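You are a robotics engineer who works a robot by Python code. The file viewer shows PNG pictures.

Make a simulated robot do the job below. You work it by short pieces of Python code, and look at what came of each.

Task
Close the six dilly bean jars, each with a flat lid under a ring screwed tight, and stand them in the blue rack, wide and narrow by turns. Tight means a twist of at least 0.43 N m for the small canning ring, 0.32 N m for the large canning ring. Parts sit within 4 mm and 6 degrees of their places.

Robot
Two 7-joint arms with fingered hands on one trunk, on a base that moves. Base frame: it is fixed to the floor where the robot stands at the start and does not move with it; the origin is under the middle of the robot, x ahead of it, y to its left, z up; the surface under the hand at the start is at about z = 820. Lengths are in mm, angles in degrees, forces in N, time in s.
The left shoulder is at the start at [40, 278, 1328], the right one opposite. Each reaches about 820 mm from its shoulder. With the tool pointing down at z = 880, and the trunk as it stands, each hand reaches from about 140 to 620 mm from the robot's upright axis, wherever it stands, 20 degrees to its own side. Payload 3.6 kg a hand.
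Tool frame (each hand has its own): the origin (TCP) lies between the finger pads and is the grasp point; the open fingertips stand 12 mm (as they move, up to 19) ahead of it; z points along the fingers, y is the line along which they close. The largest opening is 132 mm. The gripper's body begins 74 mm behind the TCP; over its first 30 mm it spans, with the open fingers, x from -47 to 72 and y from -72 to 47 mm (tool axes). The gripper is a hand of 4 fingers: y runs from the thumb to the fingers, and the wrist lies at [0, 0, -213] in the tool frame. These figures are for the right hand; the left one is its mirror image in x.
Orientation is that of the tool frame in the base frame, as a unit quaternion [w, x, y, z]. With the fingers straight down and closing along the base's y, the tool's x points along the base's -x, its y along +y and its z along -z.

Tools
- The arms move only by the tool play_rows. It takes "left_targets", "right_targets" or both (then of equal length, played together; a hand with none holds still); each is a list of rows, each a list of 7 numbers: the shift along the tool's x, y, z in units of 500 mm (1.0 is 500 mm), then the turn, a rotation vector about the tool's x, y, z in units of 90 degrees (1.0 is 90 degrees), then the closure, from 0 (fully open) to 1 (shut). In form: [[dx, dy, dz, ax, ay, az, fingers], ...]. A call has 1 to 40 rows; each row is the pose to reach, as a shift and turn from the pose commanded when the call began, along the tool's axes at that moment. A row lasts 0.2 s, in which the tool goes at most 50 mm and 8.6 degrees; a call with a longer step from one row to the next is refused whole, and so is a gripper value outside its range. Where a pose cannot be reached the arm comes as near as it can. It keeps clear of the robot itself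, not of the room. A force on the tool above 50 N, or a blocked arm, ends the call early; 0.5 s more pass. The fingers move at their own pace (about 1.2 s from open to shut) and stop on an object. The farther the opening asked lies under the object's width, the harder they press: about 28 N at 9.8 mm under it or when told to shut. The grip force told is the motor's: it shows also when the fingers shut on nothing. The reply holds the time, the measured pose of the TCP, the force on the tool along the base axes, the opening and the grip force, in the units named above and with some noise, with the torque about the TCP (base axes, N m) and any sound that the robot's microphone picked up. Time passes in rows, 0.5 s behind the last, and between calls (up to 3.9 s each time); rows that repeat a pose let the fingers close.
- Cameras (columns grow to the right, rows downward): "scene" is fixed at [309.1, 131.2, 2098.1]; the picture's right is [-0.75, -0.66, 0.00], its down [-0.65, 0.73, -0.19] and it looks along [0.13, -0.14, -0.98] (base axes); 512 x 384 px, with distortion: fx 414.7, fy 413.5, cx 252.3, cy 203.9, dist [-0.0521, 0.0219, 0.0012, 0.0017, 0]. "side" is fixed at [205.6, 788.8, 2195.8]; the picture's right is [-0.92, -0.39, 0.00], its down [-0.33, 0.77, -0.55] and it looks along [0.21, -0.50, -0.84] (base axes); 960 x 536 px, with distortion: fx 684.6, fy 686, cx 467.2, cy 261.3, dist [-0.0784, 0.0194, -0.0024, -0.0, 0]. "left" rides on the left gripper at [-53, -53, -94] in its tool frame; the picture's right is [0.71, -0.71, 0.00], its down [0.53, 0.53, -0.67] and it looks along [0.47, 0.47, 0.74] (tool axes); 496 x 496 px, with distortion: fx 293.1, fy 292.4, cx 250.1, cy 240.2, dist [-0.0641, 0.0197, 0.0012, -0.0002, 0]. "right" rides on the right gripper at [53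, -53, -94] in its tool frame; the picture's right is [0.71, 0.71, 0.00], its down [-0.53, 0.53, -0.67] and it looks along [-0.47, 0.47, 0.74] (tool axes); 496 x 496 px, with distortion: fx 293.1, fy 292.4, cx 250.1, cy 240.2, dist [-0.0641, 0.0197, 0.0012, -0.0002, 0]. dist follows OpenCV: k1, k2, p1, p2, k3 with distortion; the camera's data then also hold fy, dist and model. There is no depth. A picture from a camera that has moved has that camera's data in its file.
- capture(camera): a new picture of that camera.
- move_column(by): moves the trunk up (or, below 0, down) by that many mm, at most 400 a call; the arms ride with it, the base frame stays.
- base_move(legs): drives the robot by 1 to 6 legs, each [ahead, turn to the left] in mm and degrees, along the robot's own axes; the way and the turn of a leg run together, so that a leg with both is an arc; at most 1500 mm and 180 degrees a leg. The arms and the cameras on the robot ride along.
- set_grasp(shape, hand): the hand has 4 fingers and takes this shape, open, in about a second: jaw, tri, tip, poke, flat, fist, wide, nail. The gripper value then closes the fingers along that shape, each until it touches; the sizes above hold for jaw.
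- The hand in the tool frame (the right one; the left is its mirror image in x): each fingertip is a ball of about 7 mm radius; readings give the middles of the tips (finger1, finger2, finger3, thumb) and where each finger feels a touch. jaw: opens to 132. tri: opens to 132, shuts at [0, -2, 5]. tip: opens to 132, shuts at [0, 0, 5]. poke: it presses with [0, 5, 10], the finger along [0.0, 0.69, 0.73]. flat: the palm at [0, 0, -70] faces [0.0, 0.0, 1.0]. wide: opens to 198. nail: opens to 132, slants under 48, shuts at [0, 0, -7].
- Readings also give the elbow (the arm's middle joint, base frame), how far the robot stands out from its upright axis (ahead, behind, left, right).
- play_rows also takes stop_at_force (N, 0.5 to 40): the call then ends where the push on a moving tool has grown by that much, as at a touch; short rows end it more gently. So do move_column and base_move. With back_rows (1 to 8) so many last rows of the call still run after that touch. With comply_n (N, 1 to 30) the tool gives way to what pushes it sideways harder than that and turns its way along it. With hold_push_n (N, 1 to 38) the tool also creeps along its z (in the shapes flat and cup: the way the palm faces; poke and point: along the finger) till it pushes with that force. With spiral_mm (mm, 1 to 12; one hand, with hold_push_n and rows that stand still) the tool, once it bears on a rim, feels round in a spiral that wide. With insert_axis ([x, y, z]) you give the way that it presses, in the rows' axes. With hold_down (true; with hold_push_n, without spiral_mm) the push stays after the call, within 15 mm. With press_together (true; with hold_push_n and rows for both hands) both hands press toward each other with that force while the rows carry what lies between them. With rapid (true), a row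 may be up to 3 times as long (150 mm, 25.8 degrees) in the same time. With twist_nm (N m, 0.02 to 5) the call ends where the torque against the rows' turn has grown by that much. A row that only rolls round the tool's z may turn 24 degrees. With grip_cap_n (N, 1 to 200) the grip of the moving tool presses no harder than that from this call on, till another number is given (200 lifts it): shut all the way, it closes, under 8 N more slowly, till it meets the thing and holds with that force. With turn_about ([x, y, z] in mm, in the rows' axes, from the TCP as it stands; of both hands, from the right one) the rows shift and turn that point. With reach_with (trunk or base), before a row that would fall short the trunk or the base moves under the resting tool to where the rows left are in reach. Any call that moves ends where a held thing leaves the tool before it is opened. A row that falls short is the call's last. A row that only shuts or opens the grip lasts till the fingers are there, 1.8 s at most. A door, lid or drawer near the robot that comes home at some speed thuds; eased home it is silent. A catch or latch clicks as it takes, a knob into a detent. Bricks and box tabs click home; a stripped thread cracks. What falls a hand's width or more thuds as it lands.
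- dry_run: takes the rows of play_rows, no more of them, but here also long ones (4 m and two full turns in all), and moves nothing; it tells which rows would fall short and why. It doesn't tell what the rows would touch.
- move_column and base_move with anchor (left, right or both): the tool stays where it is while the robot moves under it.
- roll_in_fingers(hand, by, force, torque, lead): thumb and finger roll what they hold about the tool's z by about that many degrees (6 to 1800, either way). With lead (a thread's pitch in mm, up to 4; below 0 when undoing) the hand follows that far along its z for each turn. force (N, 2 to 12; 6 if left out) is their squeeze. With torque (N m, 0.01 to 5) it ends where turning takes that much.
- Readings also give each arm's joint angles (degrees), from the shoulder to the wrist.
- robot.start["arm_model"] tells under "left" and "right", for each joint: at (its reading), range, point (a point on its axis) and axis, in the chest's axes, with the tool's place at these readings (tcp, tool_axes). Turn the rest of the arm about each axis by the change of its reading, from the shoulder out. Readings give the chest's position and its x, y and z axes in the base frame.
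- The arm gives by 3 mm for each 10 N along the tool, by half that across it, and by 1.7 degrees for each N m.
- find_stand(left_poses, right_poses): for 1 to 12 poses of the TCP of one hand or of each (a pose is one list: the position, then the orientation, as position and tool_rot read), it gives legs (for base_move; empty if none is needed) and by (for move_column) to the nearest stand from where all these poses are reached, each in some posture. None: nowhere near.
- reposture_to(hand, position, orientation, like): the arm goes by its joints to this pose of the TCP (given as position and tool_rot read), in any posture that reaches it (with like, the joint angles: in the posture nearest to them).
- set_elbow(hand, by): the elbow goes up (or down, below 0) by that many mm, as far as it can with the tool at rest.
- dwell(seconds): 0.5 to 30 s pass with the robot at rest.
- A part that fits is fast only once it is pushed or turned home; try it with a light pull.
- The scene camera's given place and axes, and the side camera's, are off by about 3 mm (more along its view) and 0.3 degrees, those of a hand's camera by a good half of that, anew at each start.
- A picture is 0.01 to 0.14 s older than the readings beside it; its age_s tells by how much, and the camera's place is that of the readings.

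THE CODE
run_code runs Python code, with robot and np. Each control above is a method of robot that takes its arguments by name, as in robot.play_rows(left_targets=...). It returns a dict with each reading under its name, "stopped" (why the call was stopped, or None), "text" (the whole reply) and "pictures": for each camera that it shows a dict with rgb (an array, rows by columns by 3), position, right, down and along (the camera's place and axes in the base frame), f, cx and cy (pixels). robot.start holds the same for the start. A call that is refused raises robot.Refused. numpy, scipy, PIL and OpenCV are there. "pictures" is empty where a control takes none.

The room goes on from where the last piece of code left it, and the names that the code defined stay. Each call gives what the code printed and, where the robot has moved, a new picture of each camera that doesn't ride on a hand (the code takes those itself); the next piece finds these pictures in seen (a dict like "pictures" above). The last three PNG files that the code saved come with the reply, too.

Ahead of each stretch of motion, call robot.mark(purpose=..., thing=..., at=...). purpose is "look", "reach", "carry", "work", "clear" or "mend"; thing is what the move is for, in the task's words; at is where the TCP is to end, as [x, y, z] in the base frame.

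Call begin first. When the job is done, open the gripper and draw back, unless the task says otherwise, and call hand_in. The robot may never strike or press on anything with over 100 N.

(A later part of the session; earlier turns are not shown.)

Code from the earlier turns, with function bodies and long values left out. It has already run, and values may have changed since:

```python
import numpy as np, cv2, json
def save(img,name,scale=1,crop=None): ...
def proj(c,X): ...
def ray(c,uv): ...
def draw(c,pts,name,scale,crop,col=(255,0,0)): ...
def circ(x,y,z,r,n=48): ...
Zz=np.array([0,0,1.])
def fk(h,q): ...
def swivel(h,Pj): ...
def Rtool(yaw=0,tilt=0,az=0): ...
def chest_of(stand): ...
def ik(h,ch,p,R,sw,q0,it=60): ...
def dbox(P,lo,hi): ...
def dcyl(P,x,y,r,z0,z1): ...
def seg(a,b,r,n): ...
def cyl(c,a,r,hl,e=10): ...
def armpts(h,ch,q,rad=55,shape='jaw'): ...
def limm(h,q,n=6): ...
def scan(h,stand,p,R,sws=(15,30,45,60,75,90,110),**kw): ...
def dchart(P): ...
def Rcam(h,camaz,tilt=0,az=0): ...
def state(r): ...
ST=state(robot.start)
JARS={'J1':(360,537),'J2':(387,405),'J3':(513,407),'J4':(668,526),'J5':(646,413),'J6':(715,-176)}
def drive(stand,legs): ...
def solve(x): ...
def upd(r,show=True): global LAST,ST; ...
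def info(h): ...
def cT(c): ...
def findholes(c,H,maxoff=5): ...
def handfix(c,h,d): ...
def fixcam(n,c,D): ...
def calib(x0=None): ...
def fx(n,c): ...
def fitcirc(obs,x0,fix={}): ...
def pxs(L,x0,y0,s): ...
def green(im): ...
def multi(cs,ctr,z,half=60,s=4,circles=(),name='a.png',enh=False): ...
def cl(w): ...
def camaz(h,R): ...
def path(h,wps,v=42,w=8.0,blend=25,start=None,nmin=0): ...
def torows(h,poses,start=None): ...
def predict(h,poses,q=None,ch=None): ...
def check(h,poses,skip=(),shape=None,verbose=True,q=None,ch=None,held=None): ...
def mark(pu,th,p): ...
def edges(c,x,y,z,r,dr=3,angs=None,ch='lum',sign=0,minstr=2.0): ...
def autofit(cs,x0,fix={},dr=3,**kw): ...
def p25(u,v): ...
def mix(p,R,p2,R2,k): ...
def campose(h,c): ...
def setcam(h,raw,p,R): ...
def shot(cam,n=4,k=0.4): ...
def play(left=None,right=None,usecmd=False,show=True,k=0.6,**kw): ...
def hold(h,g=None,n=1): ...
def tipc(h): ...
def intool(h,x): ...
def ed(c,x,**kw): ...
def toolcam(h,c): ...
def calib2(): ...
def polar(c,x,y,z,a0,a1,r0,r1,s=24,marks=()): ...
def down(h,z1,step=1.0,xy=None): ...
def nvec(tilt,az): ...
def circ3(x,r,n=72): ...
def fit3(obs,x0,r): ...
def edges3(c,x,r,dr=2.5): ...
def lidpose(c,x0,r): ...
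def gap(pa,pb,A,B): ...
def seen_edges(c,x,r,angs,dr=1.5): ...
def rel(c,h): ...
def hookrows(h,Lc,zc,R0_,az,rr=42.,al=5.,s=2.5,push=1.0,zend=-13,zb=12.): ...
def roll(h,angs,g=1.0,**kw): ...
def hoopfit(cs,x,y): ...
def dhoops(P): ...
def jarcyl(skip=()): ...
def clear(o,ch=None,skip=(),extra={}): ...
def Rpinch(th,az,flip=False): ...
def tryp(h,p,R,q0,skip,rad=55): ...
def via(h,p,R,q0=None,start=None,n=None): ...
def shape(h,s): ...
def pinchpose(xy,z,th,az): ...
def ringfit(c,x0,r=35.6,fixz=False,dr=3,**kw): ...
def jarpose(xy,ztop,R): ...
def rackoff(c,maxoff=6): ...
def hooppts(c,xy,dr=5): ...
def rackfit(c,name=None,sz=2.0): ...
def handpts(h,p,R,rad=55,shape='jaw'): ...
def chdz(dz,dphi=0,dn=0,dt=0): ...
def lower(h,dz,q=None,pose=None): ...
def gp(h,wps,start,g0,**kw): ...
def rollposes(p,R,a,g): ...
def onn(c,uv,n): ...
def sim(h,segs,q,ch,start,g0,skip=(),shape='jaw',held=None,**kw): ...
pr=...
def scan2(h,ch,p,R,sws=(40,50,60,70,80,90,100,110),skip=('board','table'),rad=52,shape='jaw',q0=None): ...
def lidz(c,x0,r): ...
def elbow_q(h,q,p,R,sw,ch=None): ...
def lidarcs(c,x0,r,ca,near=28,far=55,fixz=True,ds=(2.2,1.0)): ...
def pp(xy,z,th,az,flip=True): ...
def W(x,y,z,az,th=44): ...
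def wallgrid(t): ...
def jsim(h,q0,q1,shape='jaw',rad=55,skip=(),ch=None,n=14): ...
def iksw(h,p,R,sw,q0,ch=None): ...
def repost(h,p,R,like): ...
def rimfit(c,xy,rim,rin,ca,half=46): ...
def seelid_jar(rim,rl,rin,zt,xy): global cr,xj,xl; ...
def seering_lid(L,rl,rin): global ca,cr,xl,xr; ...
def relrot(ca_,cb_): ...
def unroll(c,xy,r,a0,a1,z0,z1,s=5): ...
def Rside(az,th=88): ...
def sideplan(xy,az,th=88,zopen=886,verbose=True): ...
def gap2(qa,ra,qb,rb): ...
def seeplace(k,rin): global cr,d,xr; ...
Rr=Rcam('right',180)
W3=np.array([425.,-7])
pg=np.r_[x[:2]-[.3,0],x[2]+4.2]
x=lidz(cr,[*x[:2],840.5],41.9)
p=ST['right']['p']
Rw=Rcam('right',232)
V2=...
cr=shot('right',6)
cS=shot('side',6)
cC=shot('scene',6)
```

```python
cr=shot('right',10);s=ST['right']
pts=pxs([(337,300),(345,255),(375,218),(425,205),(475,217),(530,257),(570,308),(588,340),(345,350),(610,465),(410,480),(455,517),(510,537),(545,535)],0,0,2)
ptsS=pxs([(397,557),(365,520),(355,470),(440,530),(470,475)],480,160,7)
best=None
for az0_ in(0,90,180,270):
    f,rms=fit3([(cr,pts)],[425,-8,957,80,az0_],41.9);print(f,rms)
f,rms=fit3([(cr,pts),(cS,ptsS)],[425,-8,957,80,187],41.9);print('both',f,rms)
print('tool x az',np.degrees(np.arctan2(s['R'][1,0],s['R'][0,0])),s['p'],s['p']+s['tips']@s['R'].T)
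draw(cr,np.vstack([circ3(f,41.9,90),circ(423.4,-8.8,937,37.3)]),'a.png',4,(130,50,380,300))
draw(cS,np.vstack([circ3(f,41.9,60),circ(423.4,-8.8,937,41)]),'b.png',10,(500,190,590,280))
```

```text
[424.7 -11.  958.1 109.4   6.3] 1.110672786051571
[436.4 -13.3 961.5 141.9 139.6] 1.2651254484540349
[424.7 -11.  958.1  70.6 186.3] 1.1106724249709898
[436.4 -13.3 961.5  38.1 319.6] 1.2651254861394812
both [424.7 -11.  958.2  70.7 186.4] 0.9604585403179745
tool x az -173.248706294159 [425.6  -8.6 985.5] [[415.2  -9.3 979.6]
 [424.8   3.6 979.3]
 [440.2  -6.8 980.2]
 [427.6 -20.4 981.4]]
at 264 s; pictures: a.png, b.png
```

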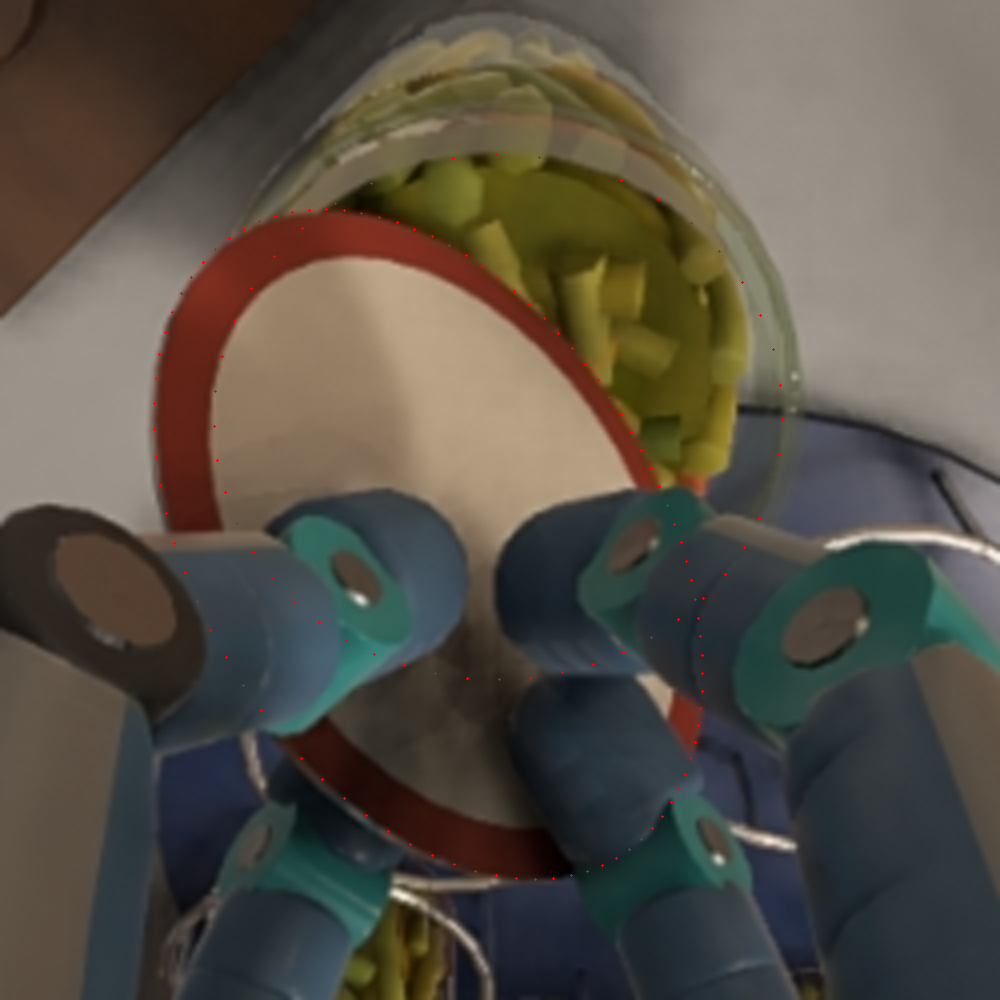

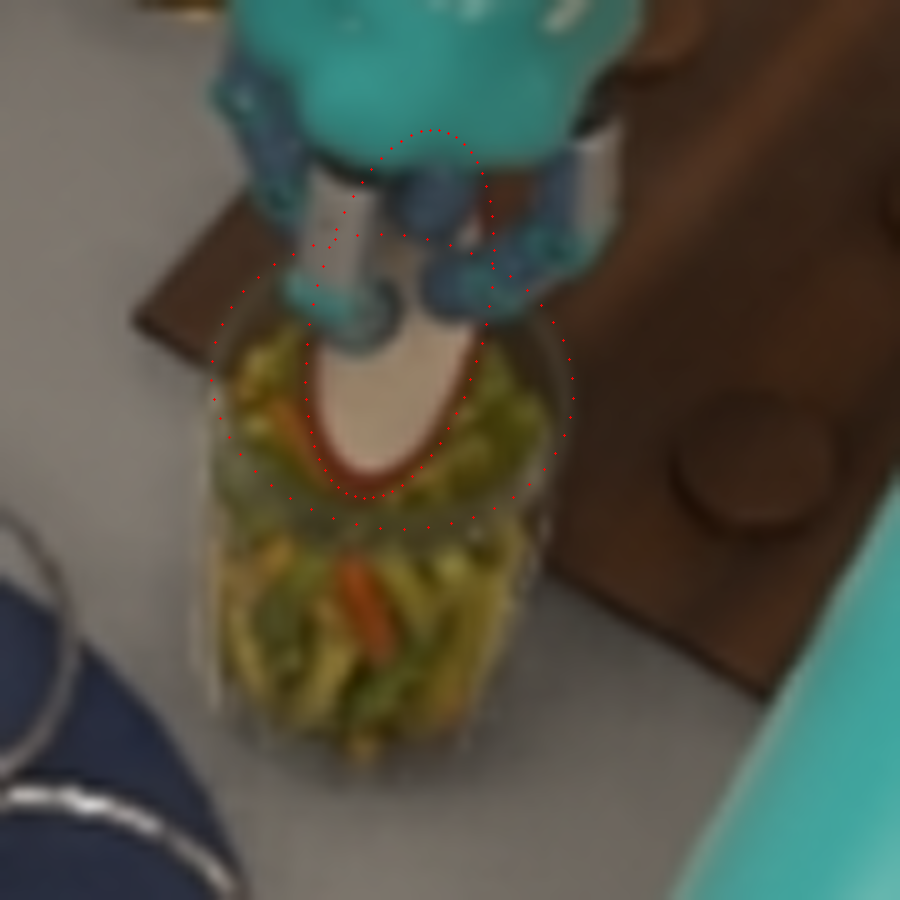

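```python
s=ST['right'];Rm=s['R'].copy();e=np.array([np.cos(np.radians(186.6)),np.sin(np.radians(186.6)),0]);lat=np.cross(Zz,e)
P0=np.array([417.3,-11.9,937.]);l0=(s['p']-P0)@lat;print((s['p']-P0)@e,l0)
def tcp_f3(al,r,L=48.5,l=0): a=np.radians(al);return P0+e*(L*np.sin(a)-7.8*np.cos(a)+r)+lat*l+Zz*(L*np.cos(a)+7.8*np.sin(a)+5.3)
def tcp_sup(al,L=43,l=0): a=np.radians(al);return P0+e*(L*np.sin(a)+7*np.cos(a))+lat*l+Zz*(L*np.cos(a)-7*np.sin(a)+5.3)
print(tcp_f3(-19.3,14.8,l=l0)-s['p'])
rows=[(tcp_f3(-17,15,48.3,l0),Rm,cl(17)),(tcp_f3(-13,16,48,l0*.9),Rm,cl(21)),(tcp_f3(-9,18,47.5,l0*.8),Rm,cl(25)),(tcp_f3(-5,20,47,l0*.7),Rm,cl(29)),(tcp_f3(-1,21.5,46.5,l0*.6),Rm,cl(29)),(tcp_f3(3,21.5,46,l0*.5),Rm,cl(29)),(tcp_f3(7,21.5,45.3,l0*.5),Rm,cl(29))]
for a,b,c in rows: print(a,end=' ')
print(tcp_sup(15,45,l0*.5))
mark('mend','flat lid',tcp_sup(55,41))
play(right=rows,stop_at_force=3)
print(ST['right']['tips'])
cr=shot('right',6);save(cr['rgb'],'a.png',4,(130,50,380,300));cS=shot('side',6);save(cS['rgb'],'b.png',10,(500,190,590,280))
```

```text
-8.58957324365371 -2.342625823589135
[ 0.  0. -0.]
[423.6  -8.8 986.2] [419.4  -9.5 987.3] [414.2 -10.4 988. ] [409.  -11.2 988.4] [404.3 -12.  988.7] [401.2 -12.6 988.6] [398.  -13.  988.2] [398.9 -12.9 984. ]
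t=266.5   {"right joints allow a turn about the tool's z of": [200.0, -140.0]}
   off [1.3 2.9 0.8] right p [398.8 -11.2 988.7] tilt 0.4 q [  18.6   71.5  -20.2  143.6   78.4 -102.5  -24.6] sw 75 w 27.8 g 0.1 F [-0.3 -0.1  0.2] M [-0.02 -0.01 -0.03] [(37, 'fing', 'J6'), (59, 'elbow', 'wallR')]
[[ 20.9  -0.1   5.4]
 [ -0.2  21.1   4.8]
 [-21.6   0.2   4.9]
 [  0.5 -20.8   5.9]]
at 266 s; pictures: scene, side, a.png, b.png
```

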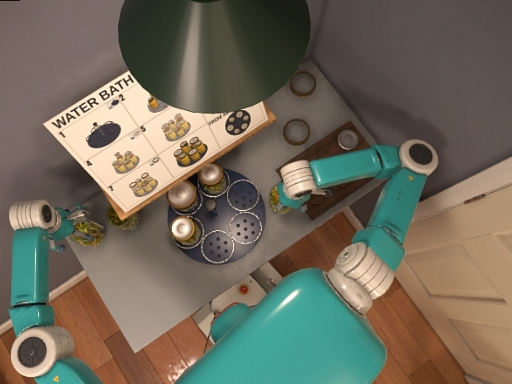

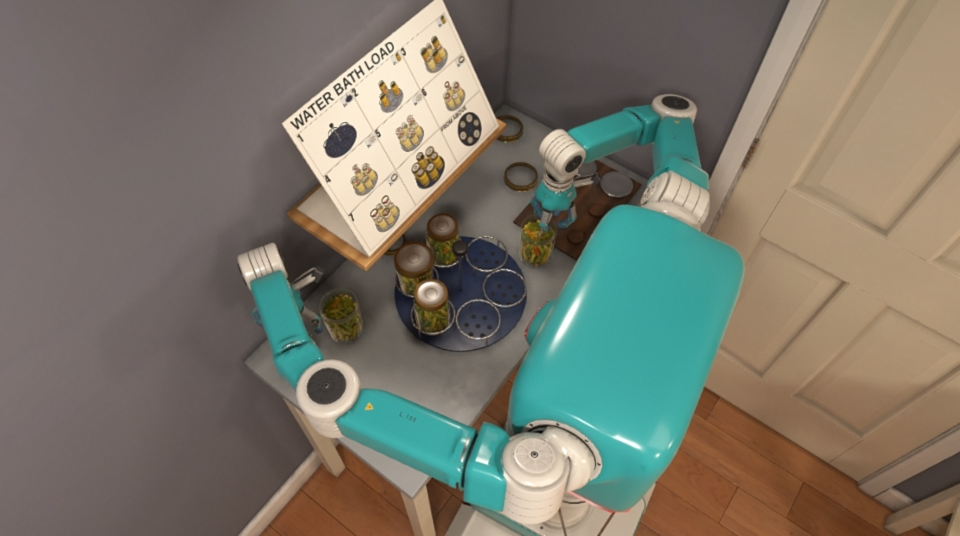

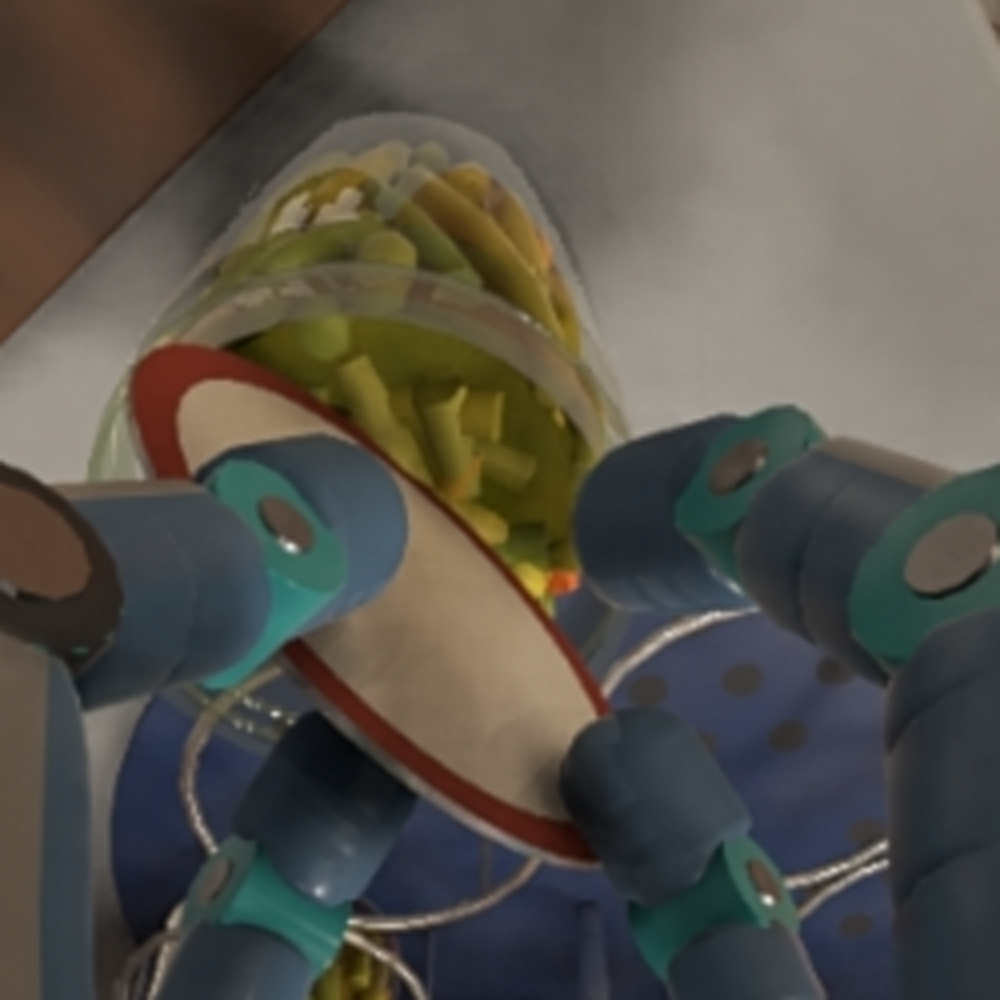

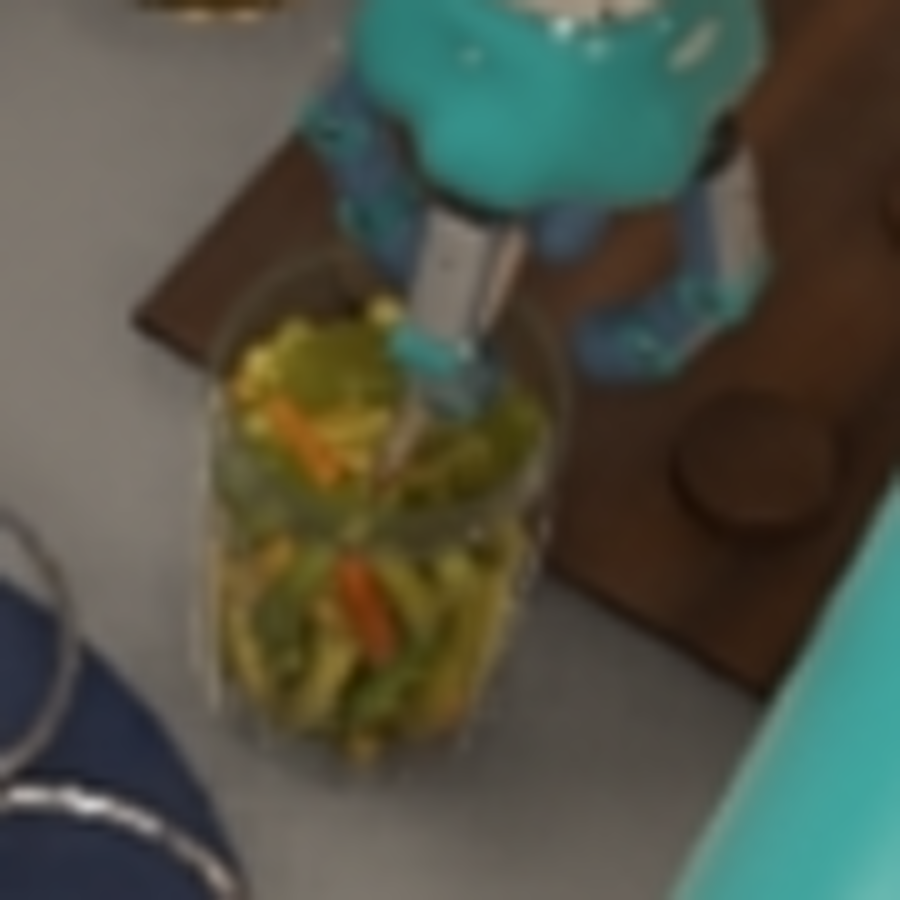

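```python
import inspect
c=shot('right');save(c['rgb'],'r0.png',2)
```

```text
at 266 s; pictures: r0.png
```

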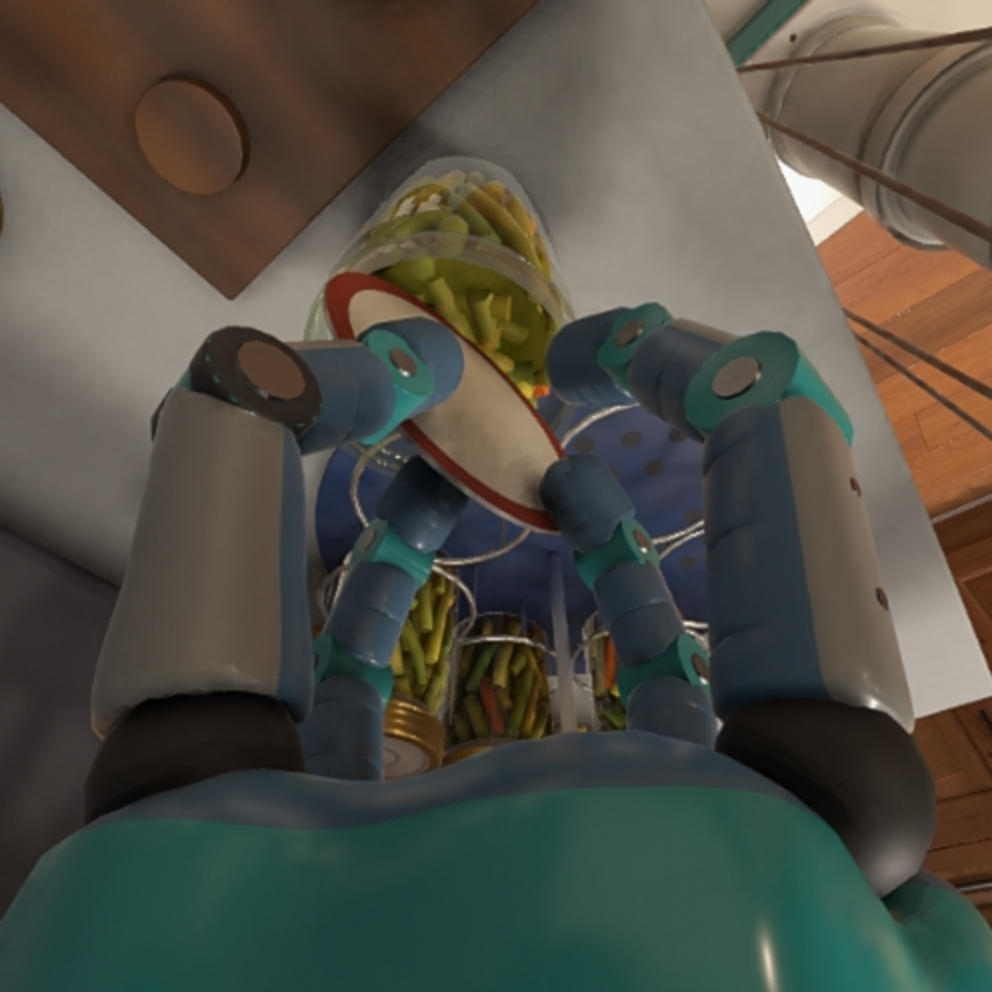

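```python
print(P0,e,lat,l0,W3)
info('right');info('left')
print(ST['right'].keys(), ST['right']['tips'], ST['ch'], ST['stand'])
print({k:v for k,v in LAST.items() if 'touch' in k})
```

```text
[417.3 -11.9 937. ] [-1.  -0.1  0. ] [ 0.1 -1.   0. ] -2.342625823589135 [425.  -7.]
right p [398.3 -11.5 989.2] tilt 0.4 q [  18.6   71.5  -20.2  143.6   78.4 -102.5  -24.6] sw 75 w 27.8 g 0.1 F [-0.3 -0.1  0.2] M [-0.02 -0.01 -0.03] [(37, 'fing', 'J6'), (59, 'elbow', 'wallR')]
left p [ 664.9  526.2 1000.4] tilt 0.1 q [  83.5   26.7  -73.8   46.5  -91.4   86.  -123.3] sw 90 w 96.8 g 0.0 F [ 0.8  0.5 -0.1] M [-0.    0.01  0.  ] [(41, 'fing', 'J4'), (49, 'cam', 'shelf')]
dict_keys(['p', 'R', 'q', 'w', 'F', 'M', 'tips', 'shape', 'g', 'pm', 'Rm', 'fused']) [[ 20.9  -0.1   5.4]
 [ -0.2  21.1   4.8]
 [-21.6   0.2   4.9]
 [  0.5 -20.8   5.9]] (array([  93.2,  277.2, 1238.4]), array([[ 1. , -0.1,  0. ],
       [ 0.1,  1. ,  0. ],
       [-0. , -0. ,  1. ]])) (np.float64(90.1084980415586), np.float64(275.9301697544044), 8.15, -73.19999999999982)
{}
at 266 s; pictures: none, as the robot has not moved
```

```python
cr=shot('right',8)
uv=np.array([(330,282),(345,272),(385,280),(425,302),(480,350),(520,395),(555,445),(553,531),(520,523),(480,503),(440,470),(400,430),(345,345),(326,305)])/2.-.25
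x,er=fit3([(cr,uv)],[410,-10,970,80,6],41.9);print(x,er)
for d in (2.5,1.5):
    E=edges3(cr,x,41.9,d)
    P_=circ3(x,41.9,60);pp=proj(cr,P_)
    # keep the unoccluded ones
    keep=np.min(np.linalg.norm(pp[:,None]-uv[None],axis=2),axis=1)<9
    x,er=fit3([(cr,E[keep])],x,41.9);print(x,er,keep.sum())
xlid=x
xj=rimfit(cr,[423,-9],937,37.3,camaz('right',ST['right']['R']),half=40)
draw(cr,np.vstack([circ3(x,41.9),circ(*xj),circ(xj[0],xj[1],937,41)]),'a.png',4.5,(130,70,350,300))
N=nvec(*x[3:5]);print(N)
P_=circ3(x,41.9,360);print('lowest',P_[np.argmin(P_[:,2])],'top',P_[np.argmax(P_[:,2])])
i=np.where(np.diff(np.sign(P_[:,2]-937)))[0];print(P_[i],np.hypot(*(P_[i,:2]-xj[:2]).T))
T=ST['right']['p']+ST['right']['tips']@ST['right']['R'].T;print(T,(T-x[:3])@N)
```

```text
[411.5 -10.  956.9  83.4   5.9] 1.1385993185278307
[412.  -10.1 955.5  82.8   6.2] 2.6416437728335156 37
[411.9 -10.2 955.6  82.7   6.1] 1.1962250721644172 39
rim [423.7  -7.9 937.   37.3] 24 med 0.10
[1.  0.1 0.1]
lowest [417.2  -9.6 914. ] top [406.6 -10.7 997.1]
[[418.2 -47.4 937.3]
 [410.3  27.2 936.7]] [39.8 37.6]
[[377.6 -14.  983.9]
 [396.1   9.5 984.3]
 [419.7  -8.8 984.2]
 [400.2 -32.2 983.4]] [-30.6  -9.9  11.5 -10.3]
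at 266 s; pictures: a.png
```

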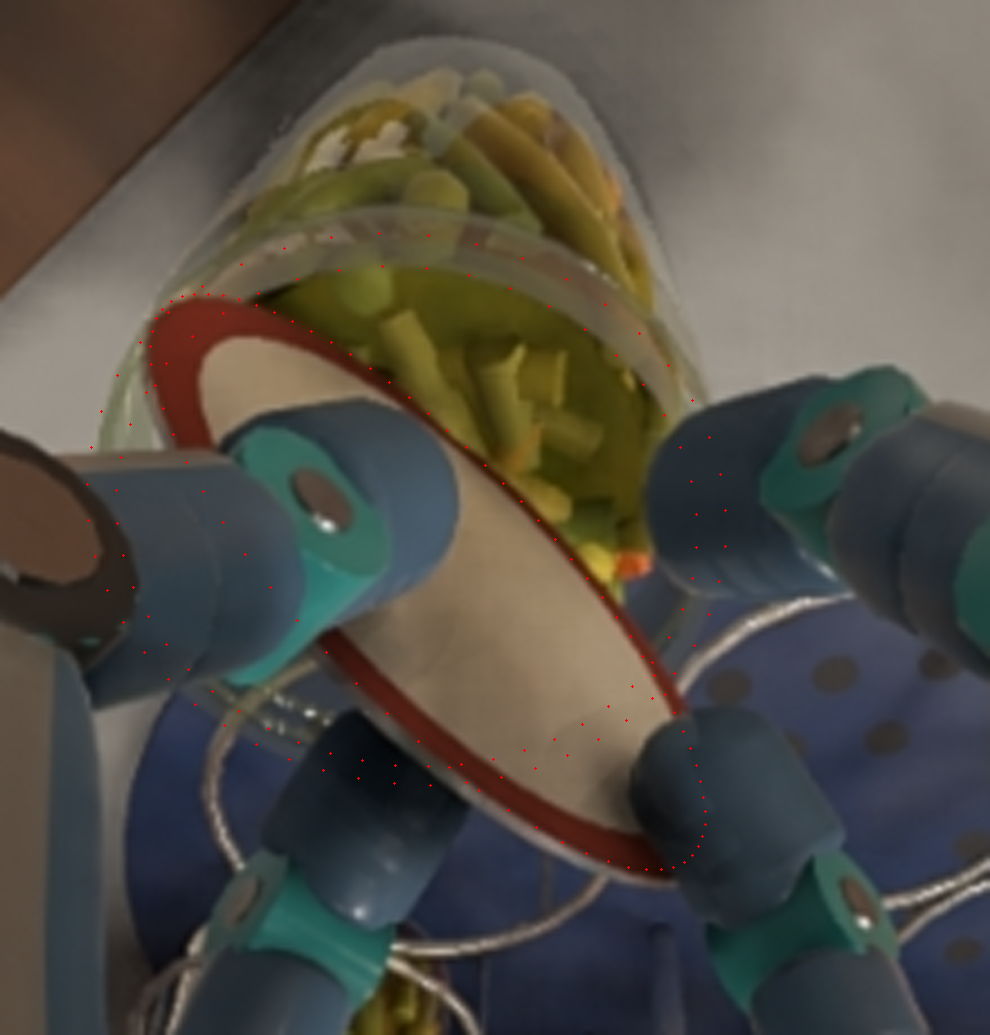

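```python
P0=np.array([415.8,-10.6,937.])
ca=camaz('right',ST['right']['R']);print(ca,Rcam('right',ca,4,186.6)[:,2])
def seg(als):
    out=[]
    for al in als:
        L=np.interp(al,[10,20,30,45,55],[48.5,47,45,42,41]);tl=np.interp(al,[10,35,55],[0.4,3.6,4.4])
        w=28 if al<22 else 34 if al<34 else 42 if al<44 else 50 if al<52 else 56
        out.append((tcp_sup(al,L,0),Rcam('right',ca,tl,186.6),cl(w)))
    return out
S2=seg([15,18,22,26,30,34,38,42,45,48,51,54])
print(np.array([s[0] for s in S2]))
pr=check('right',S2,skip=('J6',));print(np.array([q for q,_ in pr]))
print(robot.dry_run(right_targets=torows('right',S2))['text'])
```

```text
-128.3089006149692 [-0.1 -0.  -1. ]
[[396.8 -12.8 986.6]
 [394.7 -13.  985.1]
 [392.  -13.4 982.9]
 [389.6 -13.6 980.4]
 [387.4 -13.9 977.8]
 [385.5 -14.1 975. ]
 [383.8 -14.3 972.2]
 [382.3 -14.5 969.3]
 [381.4 -14.6 967. ]
 [380.4 -14.7 965. ]
 [379.5 -14.8 962.9]
 [378.7 -14.9 960.8]]
Traceback (most recent call last):
  File "code170", line 12, in <module>
    pr=check('right',S2,skip=('J6',));print(np.array([q for q,_ in pr]))
  File "code20", line 54, in check
    o=armpts(h,ch,qq,66*(1-g)+7,shape or ST[h]['shape'])
  File "code13", line 47, in armpts
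    c,Rc=ch;p,R,Pj,A=fk(h,q);Pj=c+Pj@Rc.T;A=A@Rc.T;o=handpts(h,c+Rc@p,Rc@R,rad,shape)
                                                     ~~~~~~~^^^^^^^^^^^^^^^^^^^^^^^^^
  File "code64", line 8, in handpts
    o['body']=W(np.vstack([cyl(np.array([0,0,-88.]),np.array([0,0,1.]),46,18),seg([0,0,-110],[0,0,-180],36,5)]))
                                                                              ~~~^^^^^^^^^^^^^^^^^^^^^^^^^^^^
TypeError: seg() takes 1 positional argument but 4 were given
at 266 s; pictures: none, as the robot has not moved
```

```python
import linecache
def seg(a,b,r,n): return np.c_[np.linspace(a,b,n),np.full(n,r)]
pr=check('right',S2,skip=('J6',));print(np.array([q for q,_ in pr]))
print(robot.dry_run(right_targets=torows('right',S2))['text'])
```

```text
right 12 rows; end q [  12.9   68.5  -21.4  142.8   74.6 -103.3  -26.7] sw 74 lim 1 err 0.000 [(58, ('elbow', 'wallR'), 0), (67, ('upper', 'wallR'), 0), (71, ('fore0', 'wallR'), 0), (75, ('elbow', 'casing'), 11), (76, ('upper', 'casing'), 11)]
[[  17.7   71.5  -20.5  143.2   78.  -102.   -25.4]
 [  16.8   70.5  -19.6  143.2   77.8 -103.2  -25.6]
 [  15.9   69.3  -18.9  143.2   77.4 -104.4  -25.9]
 [  15.5   69.2  -19.1  143.2   77.3 -104.4  -25.9]
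 [  15.2   69.1  -19.4  143.1   77.2 -104.4  -26. ]
 [  14.9   68.9  -19.8  143.    77.  -104.3  -26.1]
 [  14.5   68.9  -20.1  143.    76.6 -104.2  -26.2]
 [  14.    68.8  -20.4  143.    76.1 -103.9  -26.3]
 [  13.7   68.7  -20.6  143.    75.7 -103.8  -26.4]
 [  13.5   68.6  -20.9  142.9   75.3 -103.6  -26.5]
 [  13.2   68.5  -21.1  142.9   75.  -103.5  -26.6]
 [  12.9   68.5  -21.4  142.8   74.6 -103.3  -26.7]]
every row is in reach
right fingertips at the last pose, as now bent (base frame): [[343.0, -104.0, 957.0], [366.0, -86.0, 955.0], [385.0, -109.0, 953.0], [361.0, -127.0, 954.0]]
at 266 s; pictures: scene, side
```

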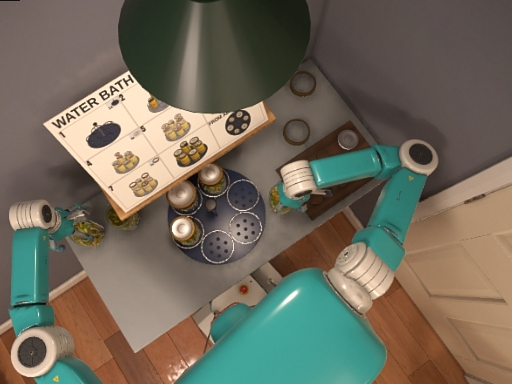

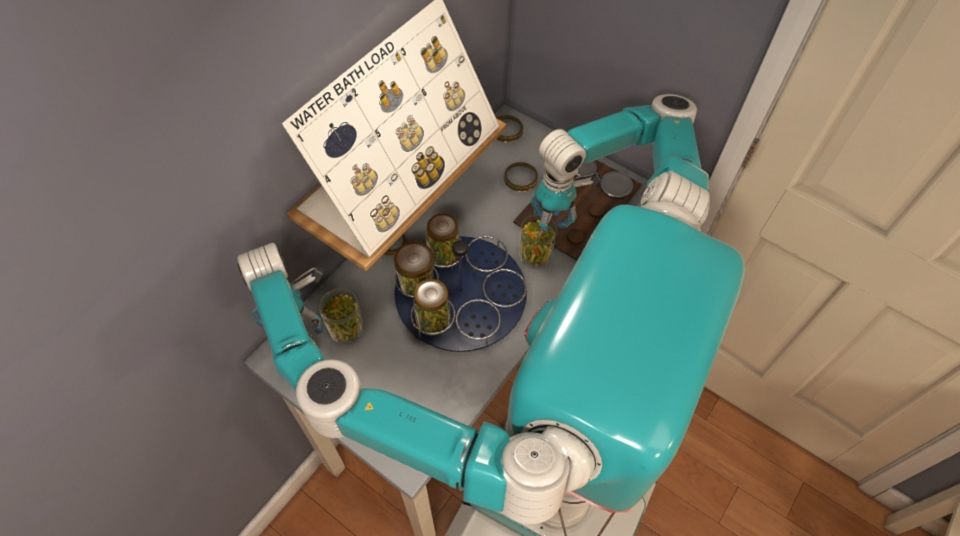

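```python
mark('mend','large flat lid',S2[7][0])
r=play(right=S2[:8],stop_at_force=5)
cr=shot('right',8);save(cr['rgb'],'a.png',4,(120,60,370,310))
print({k:v for k,v in r.items() if 'touch' in k})
```

```text
t=268.6   {"right joints allow a turn about the tool's z of": [200.0, -150.0]}
   off [ 1.1 -0.3 -0.4] right p [383.  -14.6 969. ] tilt 3.8 q [ 18.   73.9 -25.6 143.4  77.9 -98.6 -24.5] sw 79 w 41.1 g 0.1 F [ 1.5 -0.1  0.4] M [ 0.05  0.   -0.02] [(15, 'fing', 'J6'), (56, 'elbow', 'wallR')]
{}
at 269 s; pictures: scene, side, a.png
```

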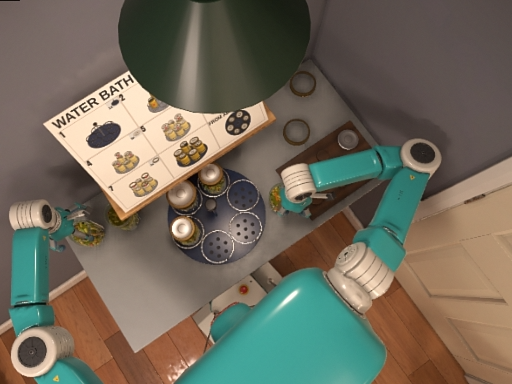

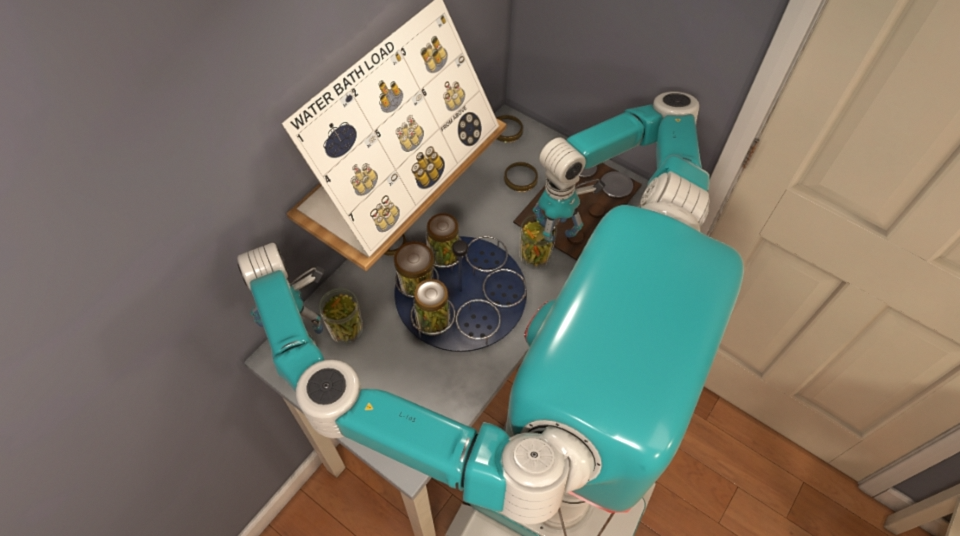

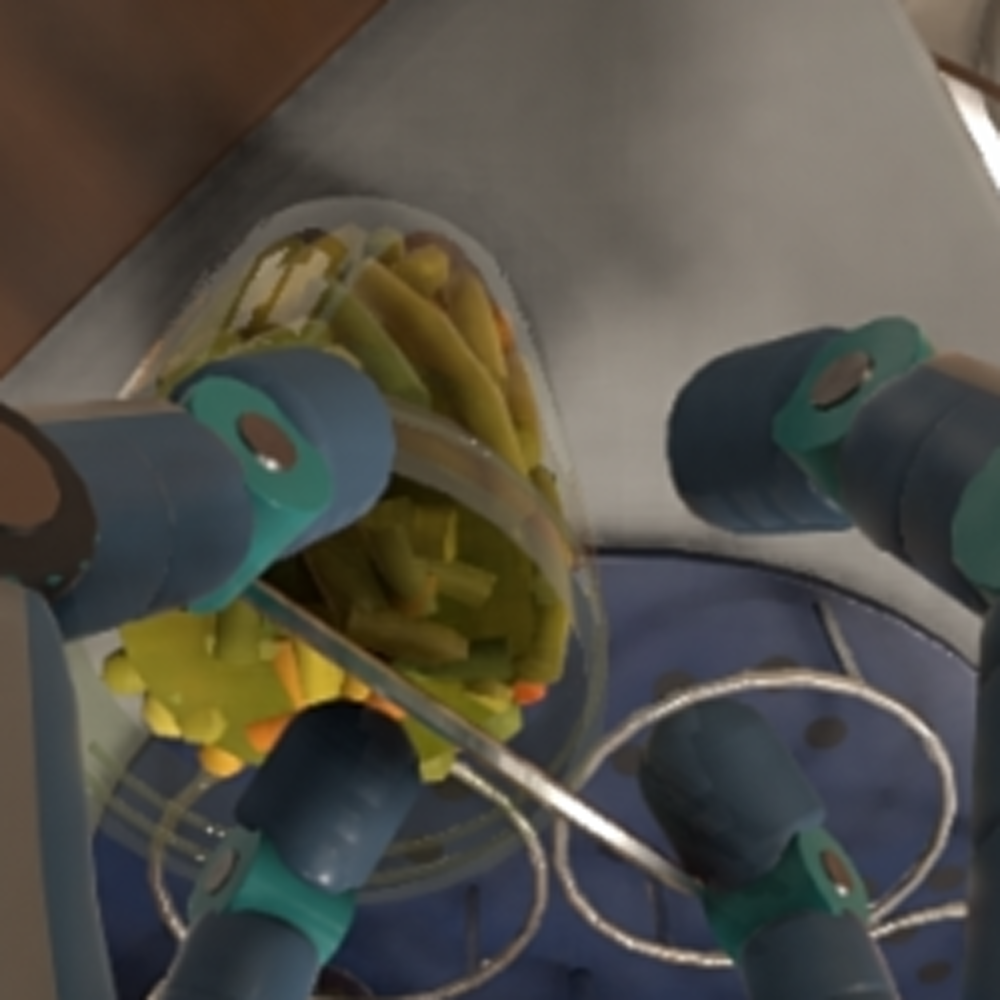

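```python
uv=np.array([(255,592),(470,745),(690,888)])/4+[120,60]
d=ray(cr,uv);N=np.cross(d[0],d[2]);N/=np.linalg.norm(N);N*=np.sign(N[2]);print(N,np.degrees(np.arcsin(N[2])),np.degrees(np.arctan2(N[1],N[0])))
o=cr['position'];T=ST['right']['p']+ST['right']['tips']@ST['right']['R'].T;print(T,(T-o)@N)
print('P0 off plane',(P0-o)@N)
xj=rimfit(cr,[423.7,-7.9],937,37.3,camaz('right',ST['right']['R'])-45,half=25)
save(cr['rgb'],'b.png',2)
```

```text
[0.8 0.1 0.5] 31.56531191429118 8.10706041888102
[[354.4 -17.2 965.1]
 [379.2  13.9 963.7]
 [410.9 -11.  962.4]
 [385.5 -42.  962.6]] [-37.1 -13.1   9.9 -15.1]
P0 off plane 0.8000159618563558
rim [423.9  -7.2 937.   37.3] 17 med 0.10
at 269 s; pictures: b.png
```

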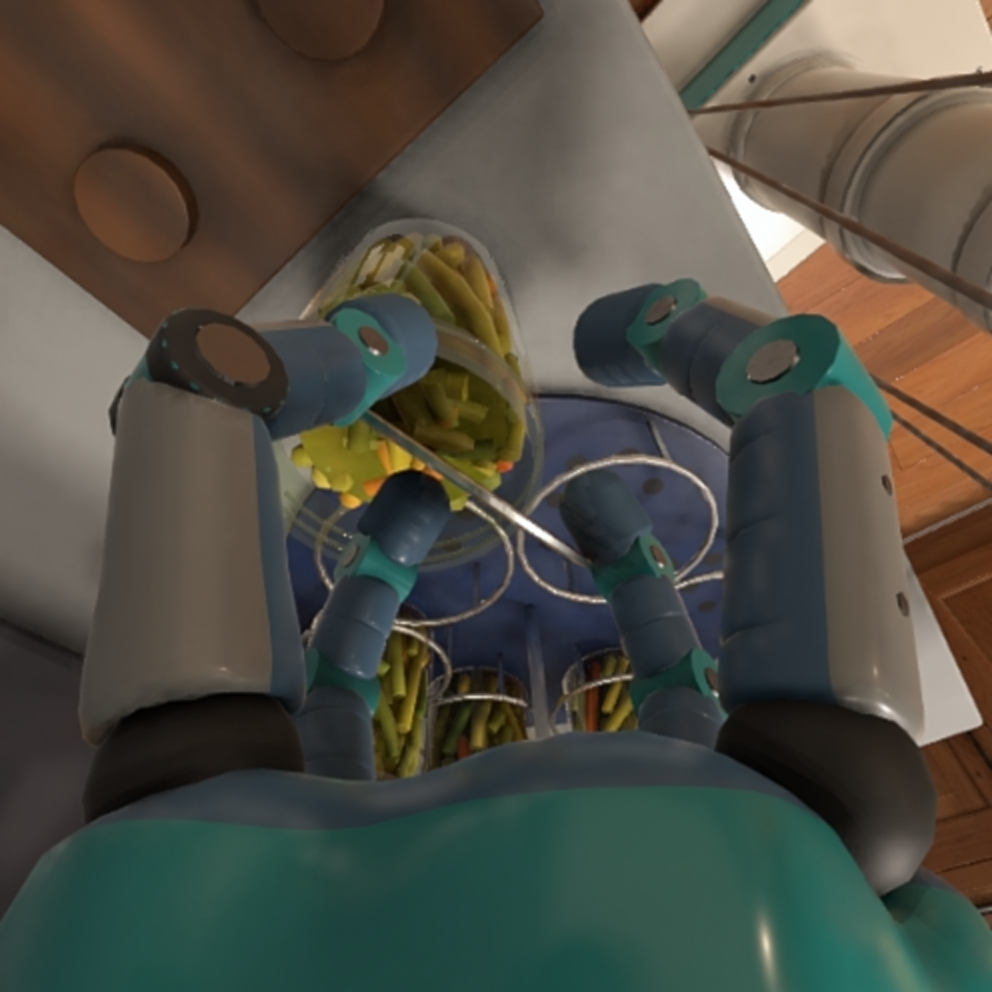

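```python
pe,Re,_=S2[-1]
P_=S2[8:]+[(pe+[-.5,0,-1.5],Re,cl(62)),(pe+[-1,0,-3],Re,cl(68)),(pe+[-1,0,-4],Re,cl(74)),(pe+[-1,0,-4.5],Re,cl(82)),(pe+[-1,0,-4.5],Re,cl(92))]
pr=check('right',P_)
mark('mend','large flat lid',P_[-1][0])
r=play(right=P_,stop_at_force=5)
cr=shot('right',8);save(cr['rgb'],'a.png',2)
print(r['text'][-900:])
```

```text
right 9 rows; end q [ 16.   73.2 -27.  143.1  75.4 -97.5 -25.1] sw 80 lim 1 err 0.000 [(-2, ('fing', 'J6'), 8), (56, ('elbow', 'wallR'), 1), (62, ('upper', 'wallR'), 2), (66, ('fore0', 'wallR'), 2), (74, ('upper', 'casing'), 7)]
t=271.2   {"right joints allow a turn about the tool's z of": [200.0, -150.0]}
   off [-1.6 -0.1  1.7] right p [376.7 -14.9 957.3] tilt 4.2 q [ 15.4  74.1 -26.2 143.5  75.9 -96.8 -25.4] sw 80 w 89.7 g 0.0 F [-0.5 -0.3 -1.5] M [-0.    0.02 -0.02] [(1, 'fing', 'J6'), (54, 'elbow', 'wallR')]
6.6], [0.3, 56.0, 6.4], [56.3, 0.0, 6.2], [0.1, -55.8, 5.7]]
left_joint angles: [83.6, 26.8, -73.7, 46.6, -91.4, 86.1, -123.2]
left_elbow: [536.8, 516.1, 1233.9]
right_position: [361.2, -105.8, 958.0]
right_tool_rot: [-0.036, 0.064, 0.997, 0.004]
right_ft_force: [-0.6, -0.2, -1.5]
right_moment: [0.0, 0.02, -0.02]
right_gripper_width: 89.7
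right_grasp_force: 0.0
right_shape: jaw
right_fingertips: [[52.0, -1.0, 5.2], [-0.2, 52.1, 5.8], [-52.0, 0.4, 5.8], [0.2, -51.9, 5.9]]
right_joint angles: [15.4, 74.1, -26.2, 143.5, 75.9, -96.8, -25.4]
right_elbow: [195.5, -334.2, 1154.8]
right joints allow a turn about the tool's z of: [200.0, -150.0]
trunk travel left (down, up): [-514.0, 162.0]
robot x, y, heading: [154.4, 245.8, -5.9]
stands out: [674.0, 259.0, 374.0, 645.0]
chest position: [157.6, 245.7, 1237.0]
chest axes: [[0.9948, -0.1011, -0.0089], [0.1011, 0.9949, 0.0], [0.0088, -0.0009, 1.0]]
at 271 s; pictures: scene, side, a.png
```

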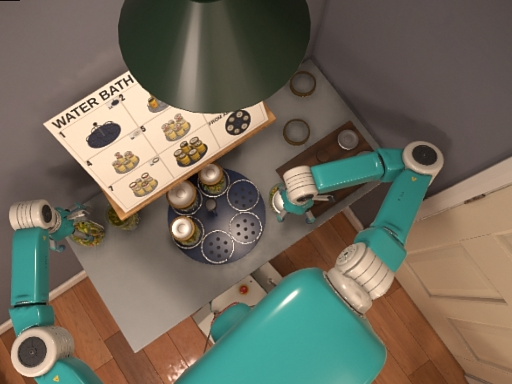

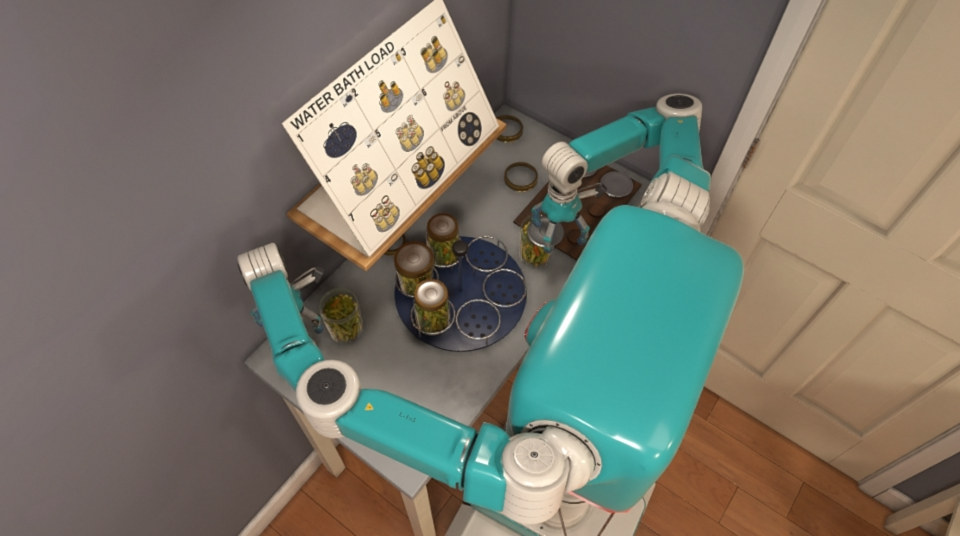

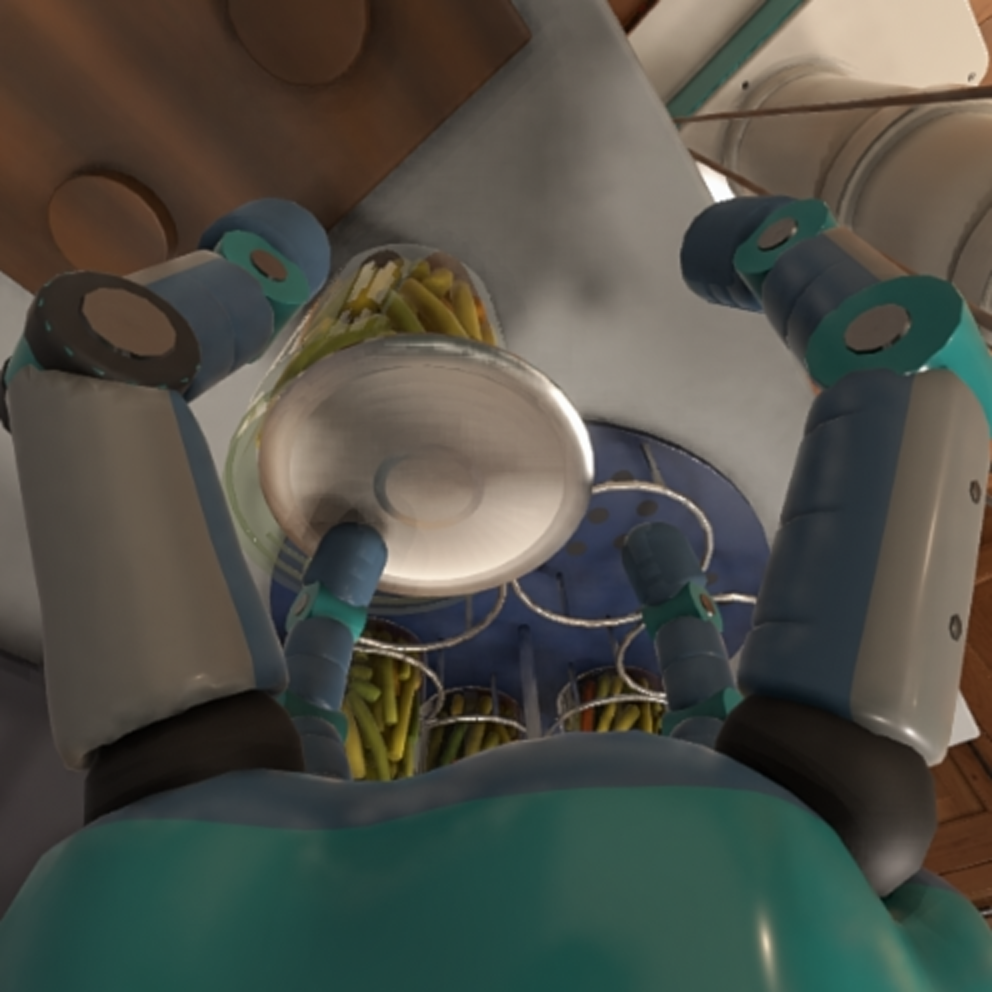

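```python
uv=np.array([(259,455),(270,410),(300,370),(360,342),(430,335),(500,347),(555,385),(588,440),(594,470),(585,515),(550,560),(490,590),(420,597),(280,520)])/2.-.25
x,er=fit3([(cr,uv)],[400,-10,940,3,6],41.9);print(x,er)
for d in (2.0,1.2):
    E=edges3(cr,x,41.9,d);pp=proj(cr,circ3(x,41.9,60));keep=~((pp[:,0]<195)&(pp[:,1]>260))
    x,er=fit3([(cr,E[keep])],x,41.9);print(x,er)
xl=lidz(cr,x[:3],41.9);print(xl)
xj=rimfit(cr,[423.8,-7.5],937,37.3,310,half=20)
draw(cr,np.vstack([circ3(x,41.9),circ(xj[0],xj[1],937,41),circ(*xj)]),'a.png',4.5,(100,110,320,330))
T=ST['right']['p']+ST['right']['tips']@ST['right']['R'].T;print(T)
```

```text
[406.8  -6.4 938.5  -2.1 110.6] 0.9272954115661712
[406.6  -7.1 939.4  -1.3 109.5] 1.2254045440214323
[406.6  -7.  939.4  -1.4  94. ] 1.0999313807574296
[406.2  -7.2 940.2  41.9]
rim [421.3 -11.8 937.   37.3] 14 med 0.10
[[325.1 -22.7 955.2]
 [370.6  36.2 951. ]
 [427.9  -9.2 947.1]
 [382.3 -67.2 950.6]]
at 271 s; pictures: a.png
```

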